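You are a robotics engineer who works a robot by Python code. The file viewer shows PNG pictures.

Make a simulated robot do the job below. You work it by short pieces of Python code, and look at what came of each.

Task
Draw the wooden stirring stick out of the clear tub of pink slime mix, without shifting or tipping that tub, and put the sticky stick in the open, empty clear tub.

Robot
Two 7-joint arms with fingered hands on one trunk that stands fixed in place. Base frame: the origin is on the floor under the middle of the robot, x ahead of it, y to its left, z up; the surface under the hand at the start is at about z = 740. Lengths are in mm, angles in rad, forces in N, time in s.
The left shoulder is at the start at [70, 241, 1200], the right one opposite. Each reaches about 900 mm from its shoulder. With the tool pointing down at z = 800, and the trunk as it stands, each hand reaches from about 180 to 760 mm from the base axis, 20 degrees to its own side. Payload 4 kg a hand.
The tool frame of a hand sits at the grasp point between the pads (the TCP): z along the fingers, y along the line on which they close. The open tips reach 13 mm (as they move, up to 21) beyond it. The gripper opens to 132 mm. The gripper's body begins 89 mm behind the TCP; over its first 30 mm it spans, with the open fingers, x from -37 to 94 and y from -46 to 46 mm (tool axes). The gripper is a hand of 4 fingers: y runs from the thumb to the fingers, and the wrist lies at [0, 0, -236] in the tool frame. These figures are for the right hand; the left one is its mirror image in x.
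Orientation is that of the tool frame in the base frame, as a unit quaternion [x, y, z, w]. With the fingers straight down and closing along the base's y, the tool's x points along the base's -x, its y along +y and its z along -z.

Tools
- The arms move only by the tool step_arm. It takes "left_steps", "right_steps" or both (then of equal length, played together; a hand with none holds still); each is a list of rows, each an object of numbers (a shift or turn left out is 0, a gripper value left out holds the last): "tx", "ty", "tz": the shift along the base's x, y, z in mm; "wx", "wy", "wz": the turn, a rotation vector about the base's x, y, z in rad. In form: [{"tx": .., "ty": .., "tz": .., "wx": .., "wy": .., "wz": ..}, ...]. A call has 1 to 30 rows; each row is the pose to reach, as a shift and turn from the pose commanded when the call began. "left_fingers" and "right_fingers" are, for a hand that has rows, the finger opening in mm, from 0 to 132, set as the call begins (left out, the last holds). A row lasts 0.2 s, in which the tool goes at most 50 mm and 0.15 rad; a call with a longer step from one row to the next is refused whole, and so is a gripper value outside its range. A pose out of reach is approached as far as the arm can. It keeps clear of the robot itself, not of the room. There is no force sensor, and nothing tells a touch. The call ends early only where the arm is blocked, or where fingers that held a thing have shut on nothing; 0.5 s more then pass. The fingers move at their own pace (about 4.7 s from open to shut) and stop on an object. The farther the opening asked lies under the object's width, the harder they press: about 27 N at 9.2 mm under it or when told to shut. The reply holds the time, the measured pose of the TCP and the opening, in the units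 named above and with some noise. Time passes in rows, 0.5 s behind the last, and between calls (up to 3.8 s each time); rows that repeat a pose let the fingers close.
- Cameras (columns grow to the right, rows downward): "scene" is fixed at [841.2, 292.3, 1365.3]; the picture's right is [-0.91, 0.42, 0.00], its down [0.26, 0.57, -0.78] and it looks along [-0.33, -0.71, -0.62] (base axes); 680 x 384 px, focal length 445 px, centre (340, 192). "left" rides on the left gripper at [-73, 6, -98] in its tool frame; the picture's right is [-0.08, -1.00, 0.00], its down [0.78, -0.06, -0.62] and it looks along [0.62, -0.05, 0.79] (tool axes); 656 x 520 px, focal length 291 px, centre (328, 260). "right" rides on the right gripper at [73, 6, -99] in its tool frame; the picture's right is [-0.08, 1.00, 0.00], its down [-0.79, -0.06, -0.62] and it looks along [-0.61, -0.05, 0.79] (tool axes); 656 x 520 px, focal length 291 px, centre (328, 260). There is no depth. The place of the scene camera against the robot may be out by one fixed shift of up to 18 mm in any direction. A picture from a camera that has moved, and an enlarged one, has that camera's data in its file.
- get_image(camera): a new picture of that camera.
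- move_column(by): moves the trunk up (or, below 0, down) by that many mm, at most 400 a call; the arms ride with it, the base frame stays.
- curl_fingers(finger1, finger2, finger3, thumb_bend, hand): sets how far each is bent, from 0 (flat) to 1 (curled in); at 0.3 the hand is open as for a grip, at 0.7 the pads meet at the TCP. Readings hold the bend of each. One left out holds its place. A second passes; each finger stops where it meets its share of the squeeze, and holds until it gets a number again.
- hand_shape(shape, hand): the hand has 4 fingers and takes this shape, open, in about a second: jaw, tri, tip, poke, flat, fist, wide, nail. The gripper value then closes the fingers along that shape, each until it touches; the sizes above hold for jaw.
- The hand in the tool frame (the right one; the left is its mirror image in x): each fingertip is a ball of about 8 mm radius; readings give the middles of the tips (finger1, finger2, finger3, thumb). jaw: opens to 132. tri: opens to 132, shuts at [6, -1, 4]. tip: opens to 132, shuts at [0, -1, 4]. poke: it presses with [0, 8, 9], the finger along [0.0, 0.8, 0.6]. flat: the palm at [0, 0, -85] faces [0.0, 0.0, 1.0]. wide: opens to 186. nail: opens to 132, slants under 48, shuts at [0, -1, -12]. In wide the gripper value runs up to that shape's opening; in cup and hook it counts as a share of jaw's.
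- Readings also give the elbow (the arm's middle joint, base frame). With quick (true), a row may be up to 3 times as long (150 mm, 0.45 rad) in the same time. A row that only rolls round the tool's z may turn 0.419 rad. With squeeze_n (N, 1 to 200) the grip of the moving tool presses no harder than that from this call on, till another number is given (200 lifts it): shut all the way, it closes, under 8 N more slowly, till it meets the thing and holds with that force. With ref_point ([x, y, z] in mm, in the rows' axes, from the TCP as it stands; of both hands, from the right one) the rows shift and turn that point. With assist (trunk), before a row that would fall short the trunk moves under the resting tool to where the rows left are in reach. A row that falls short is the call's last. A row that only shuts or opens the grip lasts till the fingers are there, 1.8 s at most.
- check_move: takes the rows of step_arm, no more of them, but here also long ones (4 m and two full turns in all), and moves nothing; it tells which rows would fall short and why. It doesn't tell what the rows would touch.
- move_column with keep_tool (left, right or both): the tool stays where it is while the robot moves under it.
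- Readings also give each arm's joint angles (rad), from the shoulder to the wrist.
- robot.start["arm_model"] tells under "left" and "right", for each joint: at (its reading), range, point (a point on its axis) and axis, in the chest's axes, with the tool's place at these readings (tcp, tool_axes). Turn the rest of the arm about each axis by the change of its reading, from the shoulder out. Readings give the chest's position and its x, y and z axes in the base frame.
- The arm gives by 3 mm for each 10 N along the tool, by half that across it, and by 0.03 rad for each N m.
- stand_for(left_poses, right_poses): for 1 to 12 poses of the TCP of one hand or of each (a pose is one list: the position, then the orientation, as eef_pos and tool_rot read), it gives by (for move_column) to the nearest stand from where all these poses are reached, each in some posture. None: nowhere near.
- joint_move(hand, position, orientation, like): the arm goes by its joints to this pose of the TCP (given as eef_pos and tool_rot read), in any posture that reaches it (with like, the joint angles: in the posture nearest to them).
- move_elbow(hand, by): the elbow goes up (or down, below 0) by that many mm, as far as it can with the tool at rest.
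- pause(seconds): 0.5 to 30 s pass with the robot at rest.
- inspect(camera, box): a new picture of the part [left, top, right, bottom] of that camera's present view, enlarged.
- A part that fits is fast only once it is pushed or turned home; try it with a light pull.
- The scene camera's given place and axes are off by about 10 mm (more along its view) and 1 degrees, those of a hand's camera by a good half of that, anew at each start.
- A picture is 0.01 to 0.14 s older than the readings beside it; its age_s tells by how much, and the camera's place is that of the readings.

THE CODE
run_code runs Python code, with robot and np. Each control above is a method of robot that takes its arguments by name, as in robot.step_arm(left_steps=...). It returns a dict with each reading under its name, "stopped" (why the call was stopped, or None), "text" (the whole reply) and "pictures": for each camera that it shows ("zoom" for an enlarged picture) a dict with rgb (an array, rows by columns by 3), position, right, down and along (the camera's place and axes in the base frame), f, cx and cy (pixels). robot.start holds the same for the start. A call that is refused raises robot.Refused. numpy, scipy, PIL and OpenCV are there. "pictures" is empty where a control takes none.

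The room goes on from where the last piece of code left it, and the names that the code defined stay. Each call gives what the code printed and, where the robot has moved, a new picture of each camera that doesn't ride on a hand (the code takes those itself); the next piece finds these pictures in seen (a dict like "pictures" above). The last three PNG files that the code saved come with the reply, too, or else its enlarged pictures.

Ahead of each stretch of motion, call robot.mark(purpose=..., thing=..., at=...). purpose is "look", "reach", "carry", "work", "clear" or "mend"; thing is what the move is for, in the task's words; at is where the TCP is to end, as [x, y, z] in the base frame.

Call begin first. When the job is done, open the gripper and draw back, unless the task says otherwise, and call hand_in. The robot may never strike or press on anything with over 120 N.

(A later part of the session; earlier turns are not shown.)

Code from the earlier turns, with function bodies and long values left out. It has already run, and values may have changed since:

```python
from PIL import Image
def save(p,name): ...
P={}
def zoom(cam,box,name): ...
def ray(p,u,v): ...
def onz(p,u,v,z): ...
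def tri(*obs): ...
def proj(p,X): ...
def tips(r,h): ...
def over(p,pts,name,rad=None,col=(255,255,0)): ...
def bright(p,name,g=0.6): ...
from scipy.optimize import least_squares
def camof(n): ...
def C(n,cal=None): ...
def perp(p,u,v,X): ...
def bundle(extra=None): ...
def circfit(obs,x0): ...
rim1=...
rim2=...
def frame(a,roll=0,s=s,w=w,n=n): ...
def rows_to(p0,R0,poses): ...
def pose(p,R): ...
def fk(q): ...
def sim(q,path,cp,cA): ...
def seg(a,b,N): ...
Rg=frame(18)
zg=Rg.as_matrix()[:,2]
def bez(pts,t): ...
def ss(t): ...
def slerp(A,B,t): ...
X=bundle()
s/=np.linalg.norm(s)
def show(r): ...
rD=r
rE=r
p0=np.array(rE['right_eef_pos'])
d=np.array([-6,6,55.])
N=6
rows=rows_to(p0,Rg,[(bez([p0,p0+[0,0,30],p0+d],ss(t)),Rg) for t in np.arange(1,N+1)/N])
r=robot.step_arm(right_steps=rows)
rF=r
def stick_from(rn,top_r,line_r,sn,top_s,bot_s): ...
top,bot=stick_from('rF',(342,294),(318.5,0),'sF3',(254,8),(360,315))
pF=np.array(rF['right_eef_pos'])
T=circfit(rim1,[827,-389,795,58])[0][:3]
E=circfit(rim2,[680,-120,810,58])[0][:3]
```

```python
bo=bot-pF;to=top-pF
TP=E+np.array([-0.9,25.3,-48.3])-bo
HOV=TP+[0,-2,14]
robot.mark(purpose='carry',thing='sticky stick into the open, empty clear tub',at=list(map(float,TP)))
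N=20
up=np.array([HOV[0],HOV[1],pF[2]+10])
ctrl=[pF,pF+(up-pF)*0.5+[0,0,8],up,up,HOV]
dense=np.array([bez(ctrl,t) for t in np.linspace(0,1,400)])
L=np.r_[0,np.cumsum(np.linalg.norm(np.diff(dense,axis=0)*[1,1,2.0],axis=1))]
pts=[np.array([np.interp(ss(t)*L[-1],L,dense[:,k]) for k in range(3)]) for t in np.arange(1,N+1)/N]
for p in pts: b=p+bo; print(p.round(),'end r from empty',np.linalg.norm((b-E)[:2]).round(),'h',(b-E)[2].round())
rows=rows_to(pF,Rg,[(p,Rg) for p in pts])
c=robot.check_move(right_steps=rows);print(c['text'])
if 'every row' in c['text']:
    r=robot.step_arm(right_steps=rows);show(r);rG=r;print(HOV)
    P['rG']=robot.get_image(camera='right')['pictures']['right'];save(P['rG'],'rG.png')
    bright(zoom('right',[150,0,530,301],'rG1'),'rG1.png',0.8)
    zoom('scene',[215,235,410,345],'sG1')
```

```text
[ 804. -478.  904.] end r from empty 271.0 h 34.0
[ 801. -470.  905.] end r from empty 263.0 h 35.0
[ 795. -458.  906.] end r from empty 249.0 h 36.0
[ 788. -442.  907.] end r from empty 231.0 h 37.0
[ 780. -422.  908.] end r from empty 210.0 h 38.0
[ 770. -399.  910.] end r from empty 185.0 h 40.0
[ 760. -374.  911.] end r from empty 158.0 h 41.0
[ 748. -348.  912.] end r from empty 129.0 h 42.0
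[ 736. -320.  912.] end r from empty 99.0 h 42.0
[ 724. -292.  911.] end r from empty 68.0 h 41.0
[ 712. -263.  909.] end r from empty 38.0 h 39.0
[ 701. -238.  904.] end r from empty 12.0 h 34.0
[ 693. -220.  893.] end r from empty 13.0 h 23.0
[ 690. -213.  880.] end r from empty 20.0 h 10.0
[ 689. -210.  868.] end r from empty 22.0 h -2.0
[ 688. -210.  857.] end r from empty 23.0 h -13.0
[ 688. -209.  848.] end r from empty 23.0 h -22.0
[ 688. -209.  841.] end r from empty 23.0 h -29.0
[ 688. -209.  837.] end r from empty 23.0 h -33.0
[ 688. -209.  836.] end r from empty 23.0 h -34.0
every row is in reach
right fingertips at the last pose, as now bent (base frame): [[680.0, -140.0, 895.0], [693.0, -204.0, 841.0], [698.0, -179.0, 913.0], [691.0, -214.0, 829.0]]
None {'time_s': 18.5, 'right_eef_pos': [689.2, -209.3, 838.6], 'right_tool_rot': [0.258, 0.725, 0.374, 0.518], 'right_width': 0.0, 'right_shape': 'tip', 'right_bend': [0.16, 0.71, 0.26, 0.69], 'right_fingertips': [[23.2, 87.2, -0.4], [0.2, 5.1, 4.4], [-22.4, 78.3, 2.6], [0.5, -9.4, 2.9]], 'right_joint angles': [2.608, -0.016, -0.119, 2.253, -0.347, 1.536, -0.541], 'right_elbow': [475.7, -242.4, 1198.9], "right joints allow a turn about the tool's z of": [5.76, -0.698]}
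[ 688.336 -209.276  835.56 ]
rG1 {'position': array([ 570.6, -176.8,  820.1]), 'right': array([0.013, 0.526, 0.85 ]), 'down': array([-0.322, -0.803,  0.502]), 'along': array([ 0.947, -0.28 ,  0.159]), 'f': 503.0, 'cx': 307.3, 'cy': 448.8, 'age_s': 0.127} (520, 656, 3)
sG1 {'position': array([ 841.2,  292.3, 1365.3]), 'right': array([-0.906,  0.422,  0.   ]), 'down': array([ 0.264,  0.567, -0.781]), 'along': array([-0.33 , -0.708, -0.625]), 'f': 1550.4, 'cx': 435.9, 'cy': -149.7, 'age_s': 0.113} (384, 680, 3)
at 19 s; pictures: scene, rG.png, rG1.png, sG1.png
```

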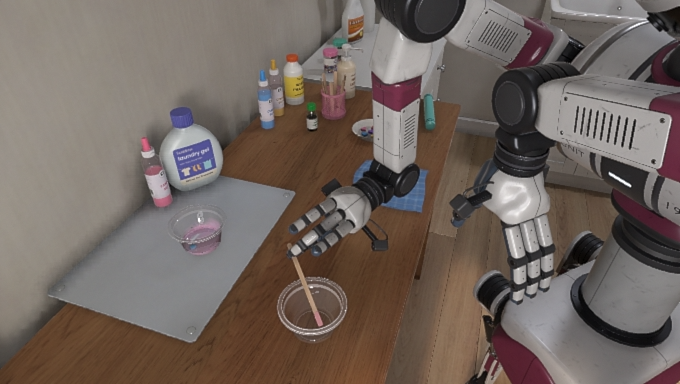

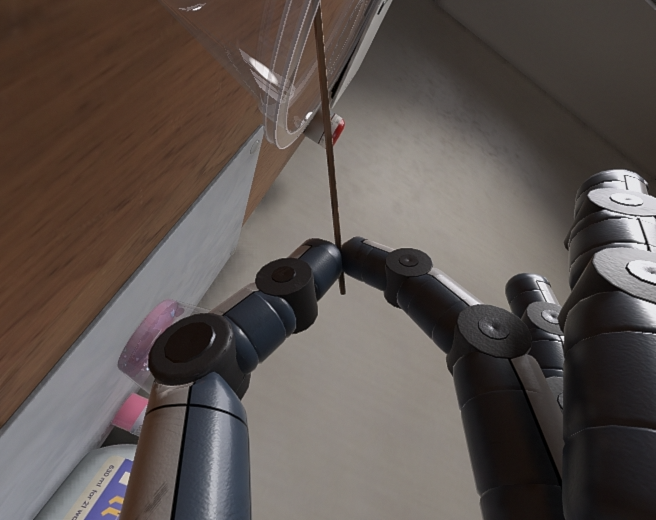

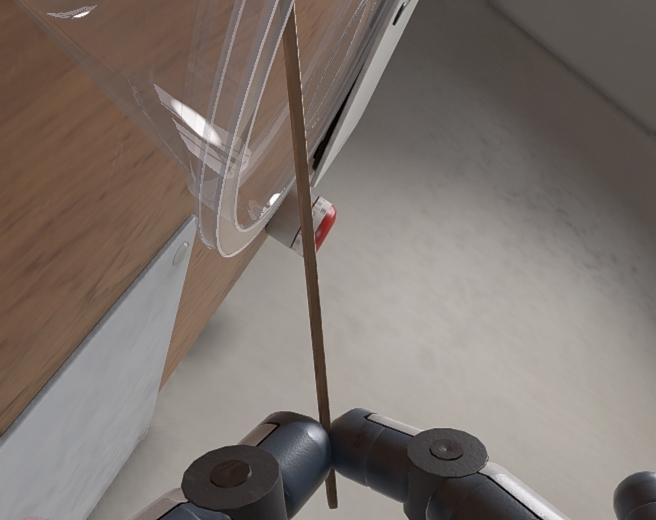

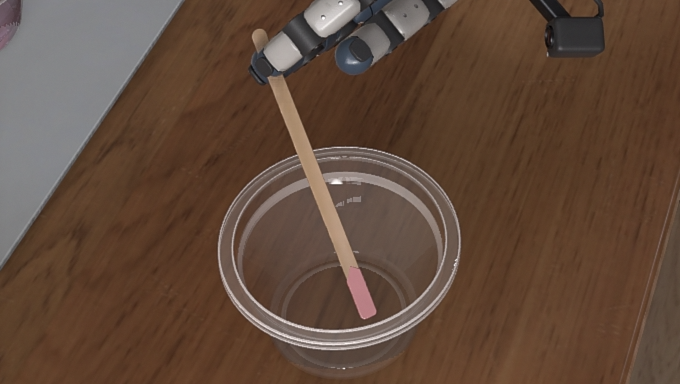

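```python
top,bot=stick_from('rG',(342,294),(318.5,0),'sG1',(258,29),(370,317))
rim2b=[o for o in rim2 if o[0]=='s2']
th=np.linspace(0,2*np.pi,1440)
def circ(x): return np.c_[x[0]+x[3]*np.cos(th),x[1]+x[3]*np.sin(th),np.full_like(th,x[2])]
def fit3(obs,x0):
    R=[ray(C(n),u,v) for n,u,v in obs]
    def f(x):
        c=circ(x);return [np.linalg.norm(np.cross(c-o,d),axis=1).min() for o,d in R]
    s_=least_squares(f,x0,diff_step=1e-4);return s_.x,s_.fun.round(1)
Eb,res=fit3(rim2b+[('rG1',u,v) for u,v in [(217,235),(228,257),(246,245),(223,170),(271,0),(296,182)]],np.r_[E,54.5]);print(Eb,res)
Tb,res=fit3([o for o in rim1 if o[0]=='s1']+[('rE',u,v) for u,v in [(267,96),(276,111),(295,101),(274,45),(340,35)]],np.r_[T,54.5]);print(Tb,res)
print('now',top-Eb[:3],bot-Eb[:3],'rest',X['top']-Tb[:3],X['bot']-Tb[:3])
over(C('rG1'),circ(Eb)[::24],'rG1o.png')
```

```text
top [ 692.782 -221.07   847.268] [0.9, 0.9] bot [ 687.368 -109.838  764.216] L 138.922565626051 incl 36.71429000201511 az -87.2136579302167
[ 691.666 -130.349  797.108   54.034] [0.1 0.2 0.3 0.4 1.2 0.9 0.8 0.9 0.2 0.5 0.5 0.5 0.  0.1 0.1]
[ 813.868 -395.558  801.165   54.574] [1.7 0.4 0.5 0.3 1.  0.5 0.2 0.8 1.1 0.2 0.5 1.6 0.6 1.7 0.2]
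now [  1.115 -90.721  50.159] [ -4.298  20.512 -32.892] rest [  2.082 -86.608  30.715] [ -0.961  26.078 -50.511]
at 19 s; pictures: rG1o.png
```

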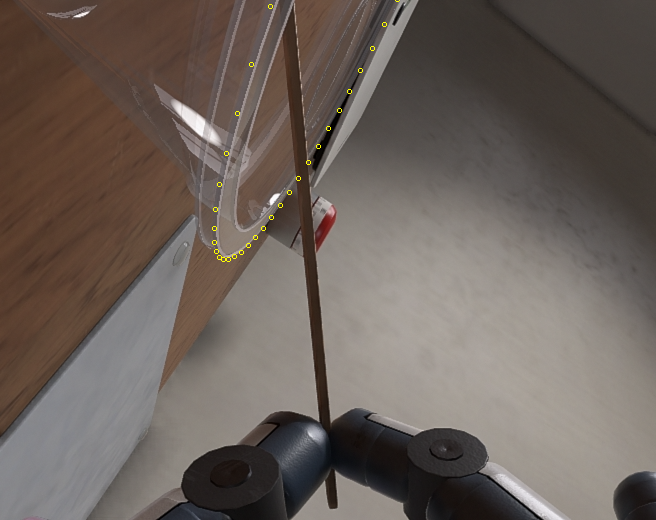

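```python
p0=np.array(rG['right_eef_pos']);d=np.array([2.5,3.3,-17.3])
robot.mark(purpose='carry',thing='sticky stick into the open, empty clear tub',at=list(map(float,p0+d)))
N=5
r=robot.step_arm(right_steps=rows_to(p0,Rg,[(p0+d*ss(t),Rg) for t in np.arange(1,N+1)/N]));show(r);rH=r
P['rH']=robot.get_image(camera='right')['pictures']['right'];save(P['rH'],'rH.png')
bright(zoom('right',[240,110,440,269],'rH1'),'rH1.png',0.8)
zoom('scene',[215,240,410,350],'sH1')
```

```text
None {'time_s': 19.8, 'right_eef_pos': [690.8, -206.4, 820.7], 'right_tool_rot': [0.258, 0.725, 0.374, 0.518], 'right_width': 0.0, 'right_shape': 'tip', 'right_bend': [0.16, 0.71, 0.26, 0.69], 'right_fingertips': [[23.2, 87.2, -0.4], [0.2, 5.1, 4.4], [-22.4, 78.3, 2.6], [0.5, -9.4, 2.9]], 'right_joint angles': [2.552, -0.016, -0.108, 2.213, -0.333, 1.55, -0.55], 'right_elbow': [482.9, -238.8, 1182.0], "right joints allow a turn about the tool's z of": [5.76, -0.698]}
rH1 {'position': array([ 573.3, -174.2,  803.3]), 'right': array([0.012, 0.525, 0.851]), 'down': array([-0.322, -0.804,  0.5  ]), 'along': array([ 0.947, -0.28 ,  0.16 ]), 'f': 952.9, 'cx': 288.8, 'cy': 490.6, 'age_s': 0.123} (520, 656, 3)
sH1 {'position': array([ 841.2,  292.3, 1365.3]), 'right': array([-0.906,  0.422,  0.   ]), 'down': array([ 0.264,  0.567, -0.781]), 'along': array([-0.33 , -0.708, -0.625]), 'f': 1550.4, 'cx': 435.9, 'cy': -167.2, 'age_s': 0.109} (384, 680, 3)
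at 20 s; pictures: scene, rH.png, rH1.png, sH1.png
```

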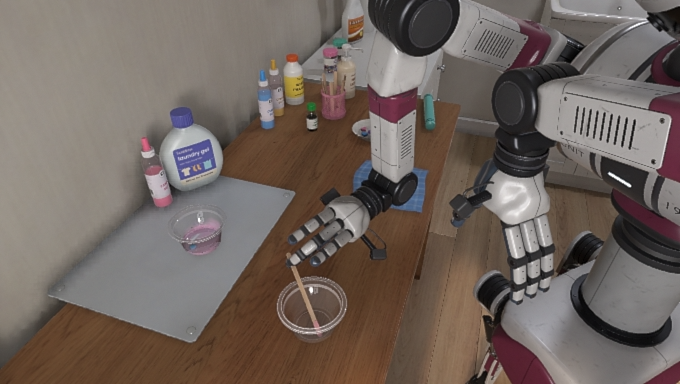

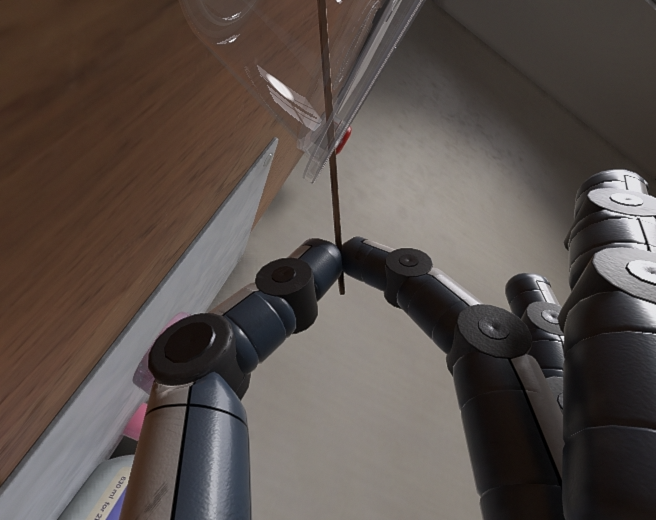

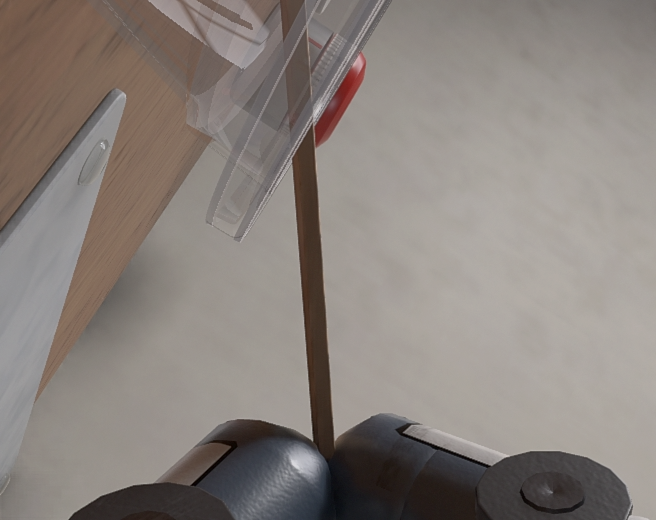

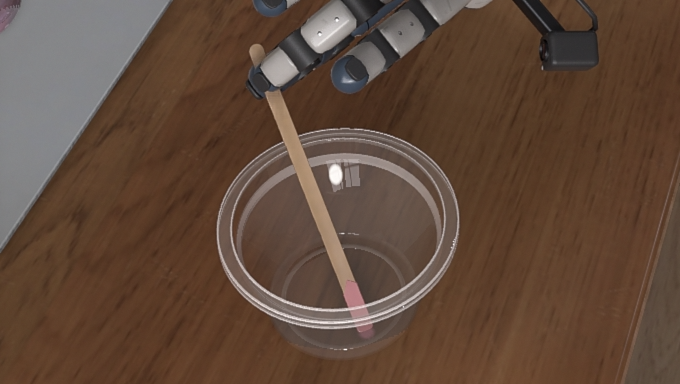

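```python
p0=np.array(rH['right_eef_pos'])
END=p0-100*zg+[0,-15,75]
robot.mark(purpose='clear',thing='sticky stick',at=list(map(float,END)))
r=robot.step_arm(right_steps=[{}],right_fingers=30);show(r);rI=r
P['rI']=robot.get_image(camera='right')['pictures']['right'];save(P['rI'],'rI.png')
zoom('scene',[215,240,410,350],'sI1')
```

```text
None {'time_s': 21.5, 'right_eef_pos': [690.7, -206.5, 820.5], 'right_tool_rot': [0.258, 0.725, 0.374, 0.518], 'right_width': 30.6, 'right_shape': 'tip', 'right_bend': [0.02, 0.61, 0.04, 0.6], 'right_fingertips': [[22.4, 101.9, -11.8], [-0.4, 22.8, 4.6], [-22.9, 98.7, -8.9], [-0.9, -23.9, 2.6]], 'right_joint angles': [2.552, -0.016, -0.108, 2.215, -0.333, 1.55, -0.55], 'right_elbow': [482.9, -238.8, 1182.0], "right joints allow a turn about the tool's z of": [5.76, -0.698]}
sI1 {'position': array([ 841.2,  292.3, 1365.3]), 'right': array([-0.906,  0.422,  0.   ]), 'down': array([ 0.264,  0.567, -0.781]), 'along': array([-0.33 , -0.708, -0.625]), 'f': 1550.4, 'cx': 435.9, 'cy': -167.2, 'age_s': 0.138} (384, 680, 3)
at 22 s; pictures: scene, rI.png, sI1.png
```

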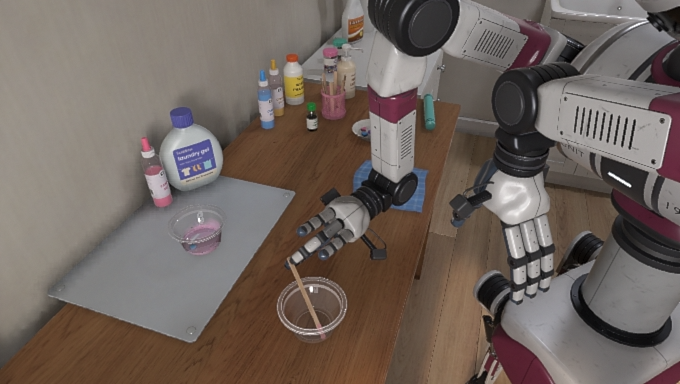

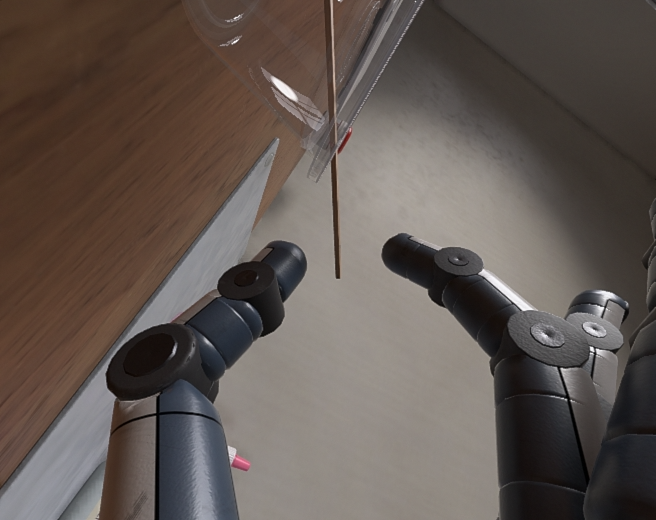

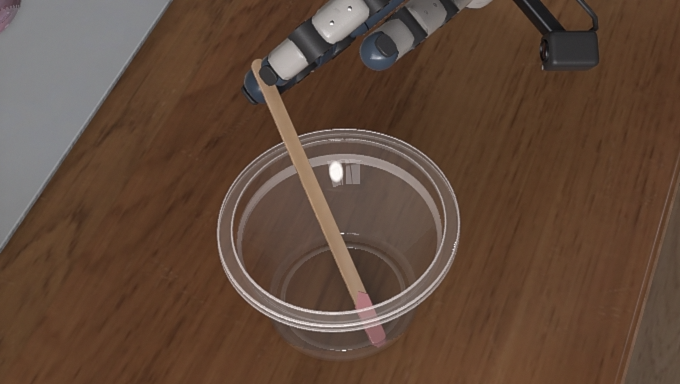

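```python
p0=np.array(rI['right_eef_pos'])
back=-zg*0.85+s*0.35;back/=np.linalg.norm(back)
END=p0+back*105+[0,-15,55]
robot.mark(purpose='clear',thing='sticky stick',at=list(map(float,END)))
N=9
rows=rows_to(p0,Rg,[(bez([p0,p0+back*55,p0+back*90,END],ss(t)),Rg) for t in np.arange(1,N+1)/N])
c=robot.check_move(right_steps=rows);print(END,c['text'])
if 'every row' in c['text']:
    r=robot.step_arm(right_steps=rows,right_fingers=85);show(r)
    zoom('scene',[215,240,410,350],'sJ1')
    zoom('scene',[130,178,274,259],'sJ2')
    Image.blend(Image.fromarray(P['s1']['rgb']),Image.fromarray(P['sJ2']['rgb']),0.5).save('blend.png')
```

```text
[ 608.356 -274.984  912.7  ] right hand would fall short: row 8, 9 (row 8: joint 4 at its end (1 is at the shoulder); short by 15.0 mm and 0.0 rad; the last pose is in reach with the trunk moved by 50.0 mm; with assist the robot looks for a place from which the rows are in reach)
right fingertips at the last pose, as now bent (base frame): [[588.0, -200.0, 985.0], [613.0, -259.0, 930.0], [606.0, -236.0, 1007.0], [612.0, -287.0, 893.0]]
at 22 s; pictures: scene
```

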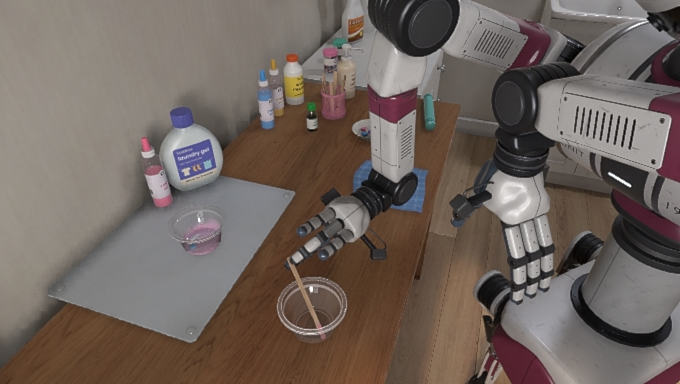

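```python
back=-zg*0.7+s*0.5;back/=np.linalg.norm(back)
END=p0+[-50,-105,85]
N=9
rows=rows_to(p0,Rg,[(bez([p0,p0+back*60,END],ss(t)),Rg) for t in np.arange(1,N+1)/N])
c=robot.check_move(right_steps=rows);print(back,END,c['text'])
if 'every row' in c['text']:
    robot.mark(purpose='clear',thing='sticky stick',at=list(map(float,END)))
    r=robot.step_arm(right_steps=rows,right_fingers=85);show(r)
    zoom('scene',[215,240,410,350],'sJ1')
    zoom('scene',[130,178,274,259],'sJ2')
    Image.blend(Image.fromarray(P['s1']['rgb']),Image.fromarray(P['sJ2']['rgb']),0.5).save('blend.png')
```

```text
[-0.665 -0.611  0.429] [ 640.7 -311.5  905.5] every row is in reach
right fingertips at the last pose, as now bent (base frame): [[621.0, -236.0, 977.0], [645.0, -295.0, 923.0], [639.0, -272.0, 1000.0], [644.0, -324.0, 885.0]]
None {'time_s': 23.8, 'right_eef_pos': [641.6, -310.3, 906.1], 'right_tool_rot': [0.258, 0.725, 0.374, 0.518], 'right_width': 83.3, 'right_shape': 'tip', 'right_bend': [0.01, 0.44, 0.01, 0.45], 'right_fingertips': [[22.4, 101.9, -11.8], [-0.3, 49.8, 6.2], [-23.2, 100.7, -10.2], [-0.5, -51.9, 3.2]], 'right_joint angles': [2.8, 0.098, -0.473, 2.391, -0.703, 1.592, -0.414], 'right_elbow': [435.9, -289.0, 1255.5], "right joints allow a turn about the tool's z of": [3.665, -1.396]}
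sJ1 {'position': array([ 841.2,  292.3, 1365.3]), 'right': array([-0.906,  0.422,  0.   ]), 'down': array([ 0.264,  0.567, -0.781]), 'along': array([-0.33 , -0.708, -0.625]), 'f': 1550.4, 'cx': 435.9, 'cy': -167.2, 'age_s': 0.131} (384, 680, 3)
sJ2 {'position': array([ 841.2,  292.3, 1365.3]), 'right': array([-0.906,  0.422,  0.   ]), 'down': array([ 0.264,  0.567, -0.781]), 'along': array([-0.33 , -0.708, -0.625]), 'f': 2099.4, 'cx': 991.7, 'cy': 66.9, 'age_s': 0.131} (384, 680, 3)
at 24 s; pictures: scene, sJ1.png, sJ2.png, blend.png
```

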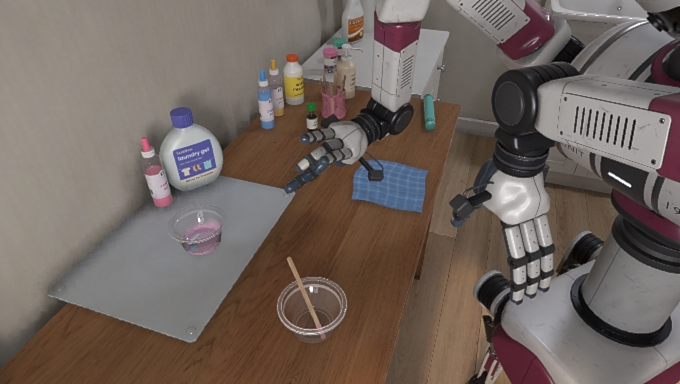

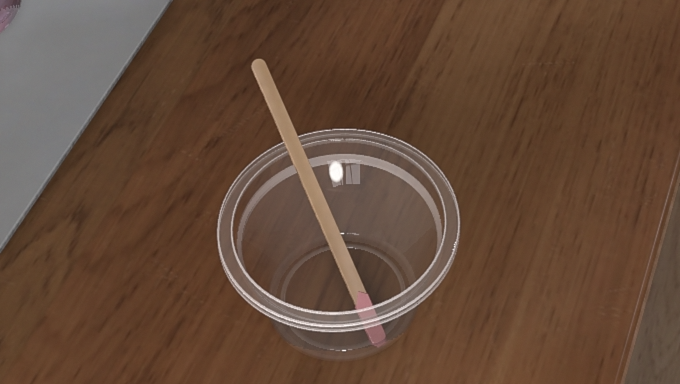

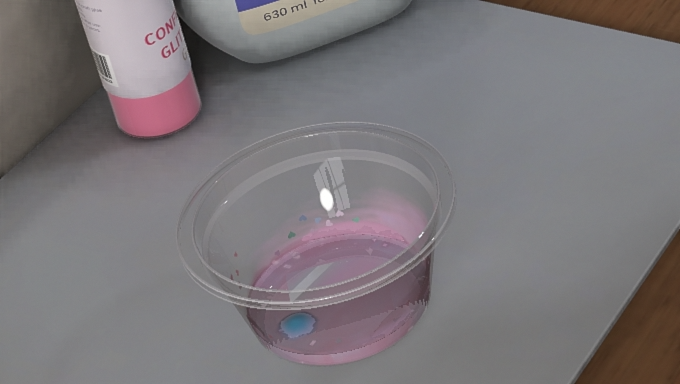

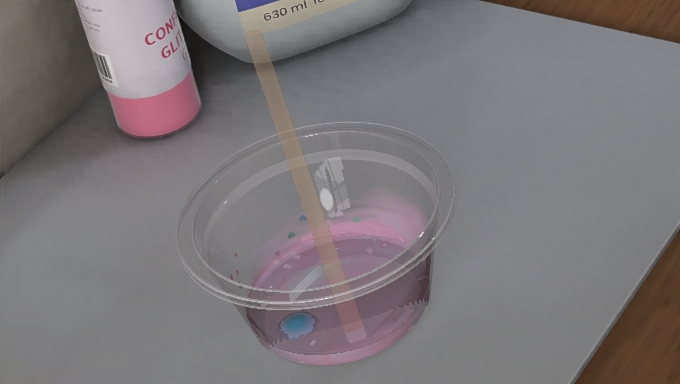

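Request:
hand_in()

```text
Handed in.
```

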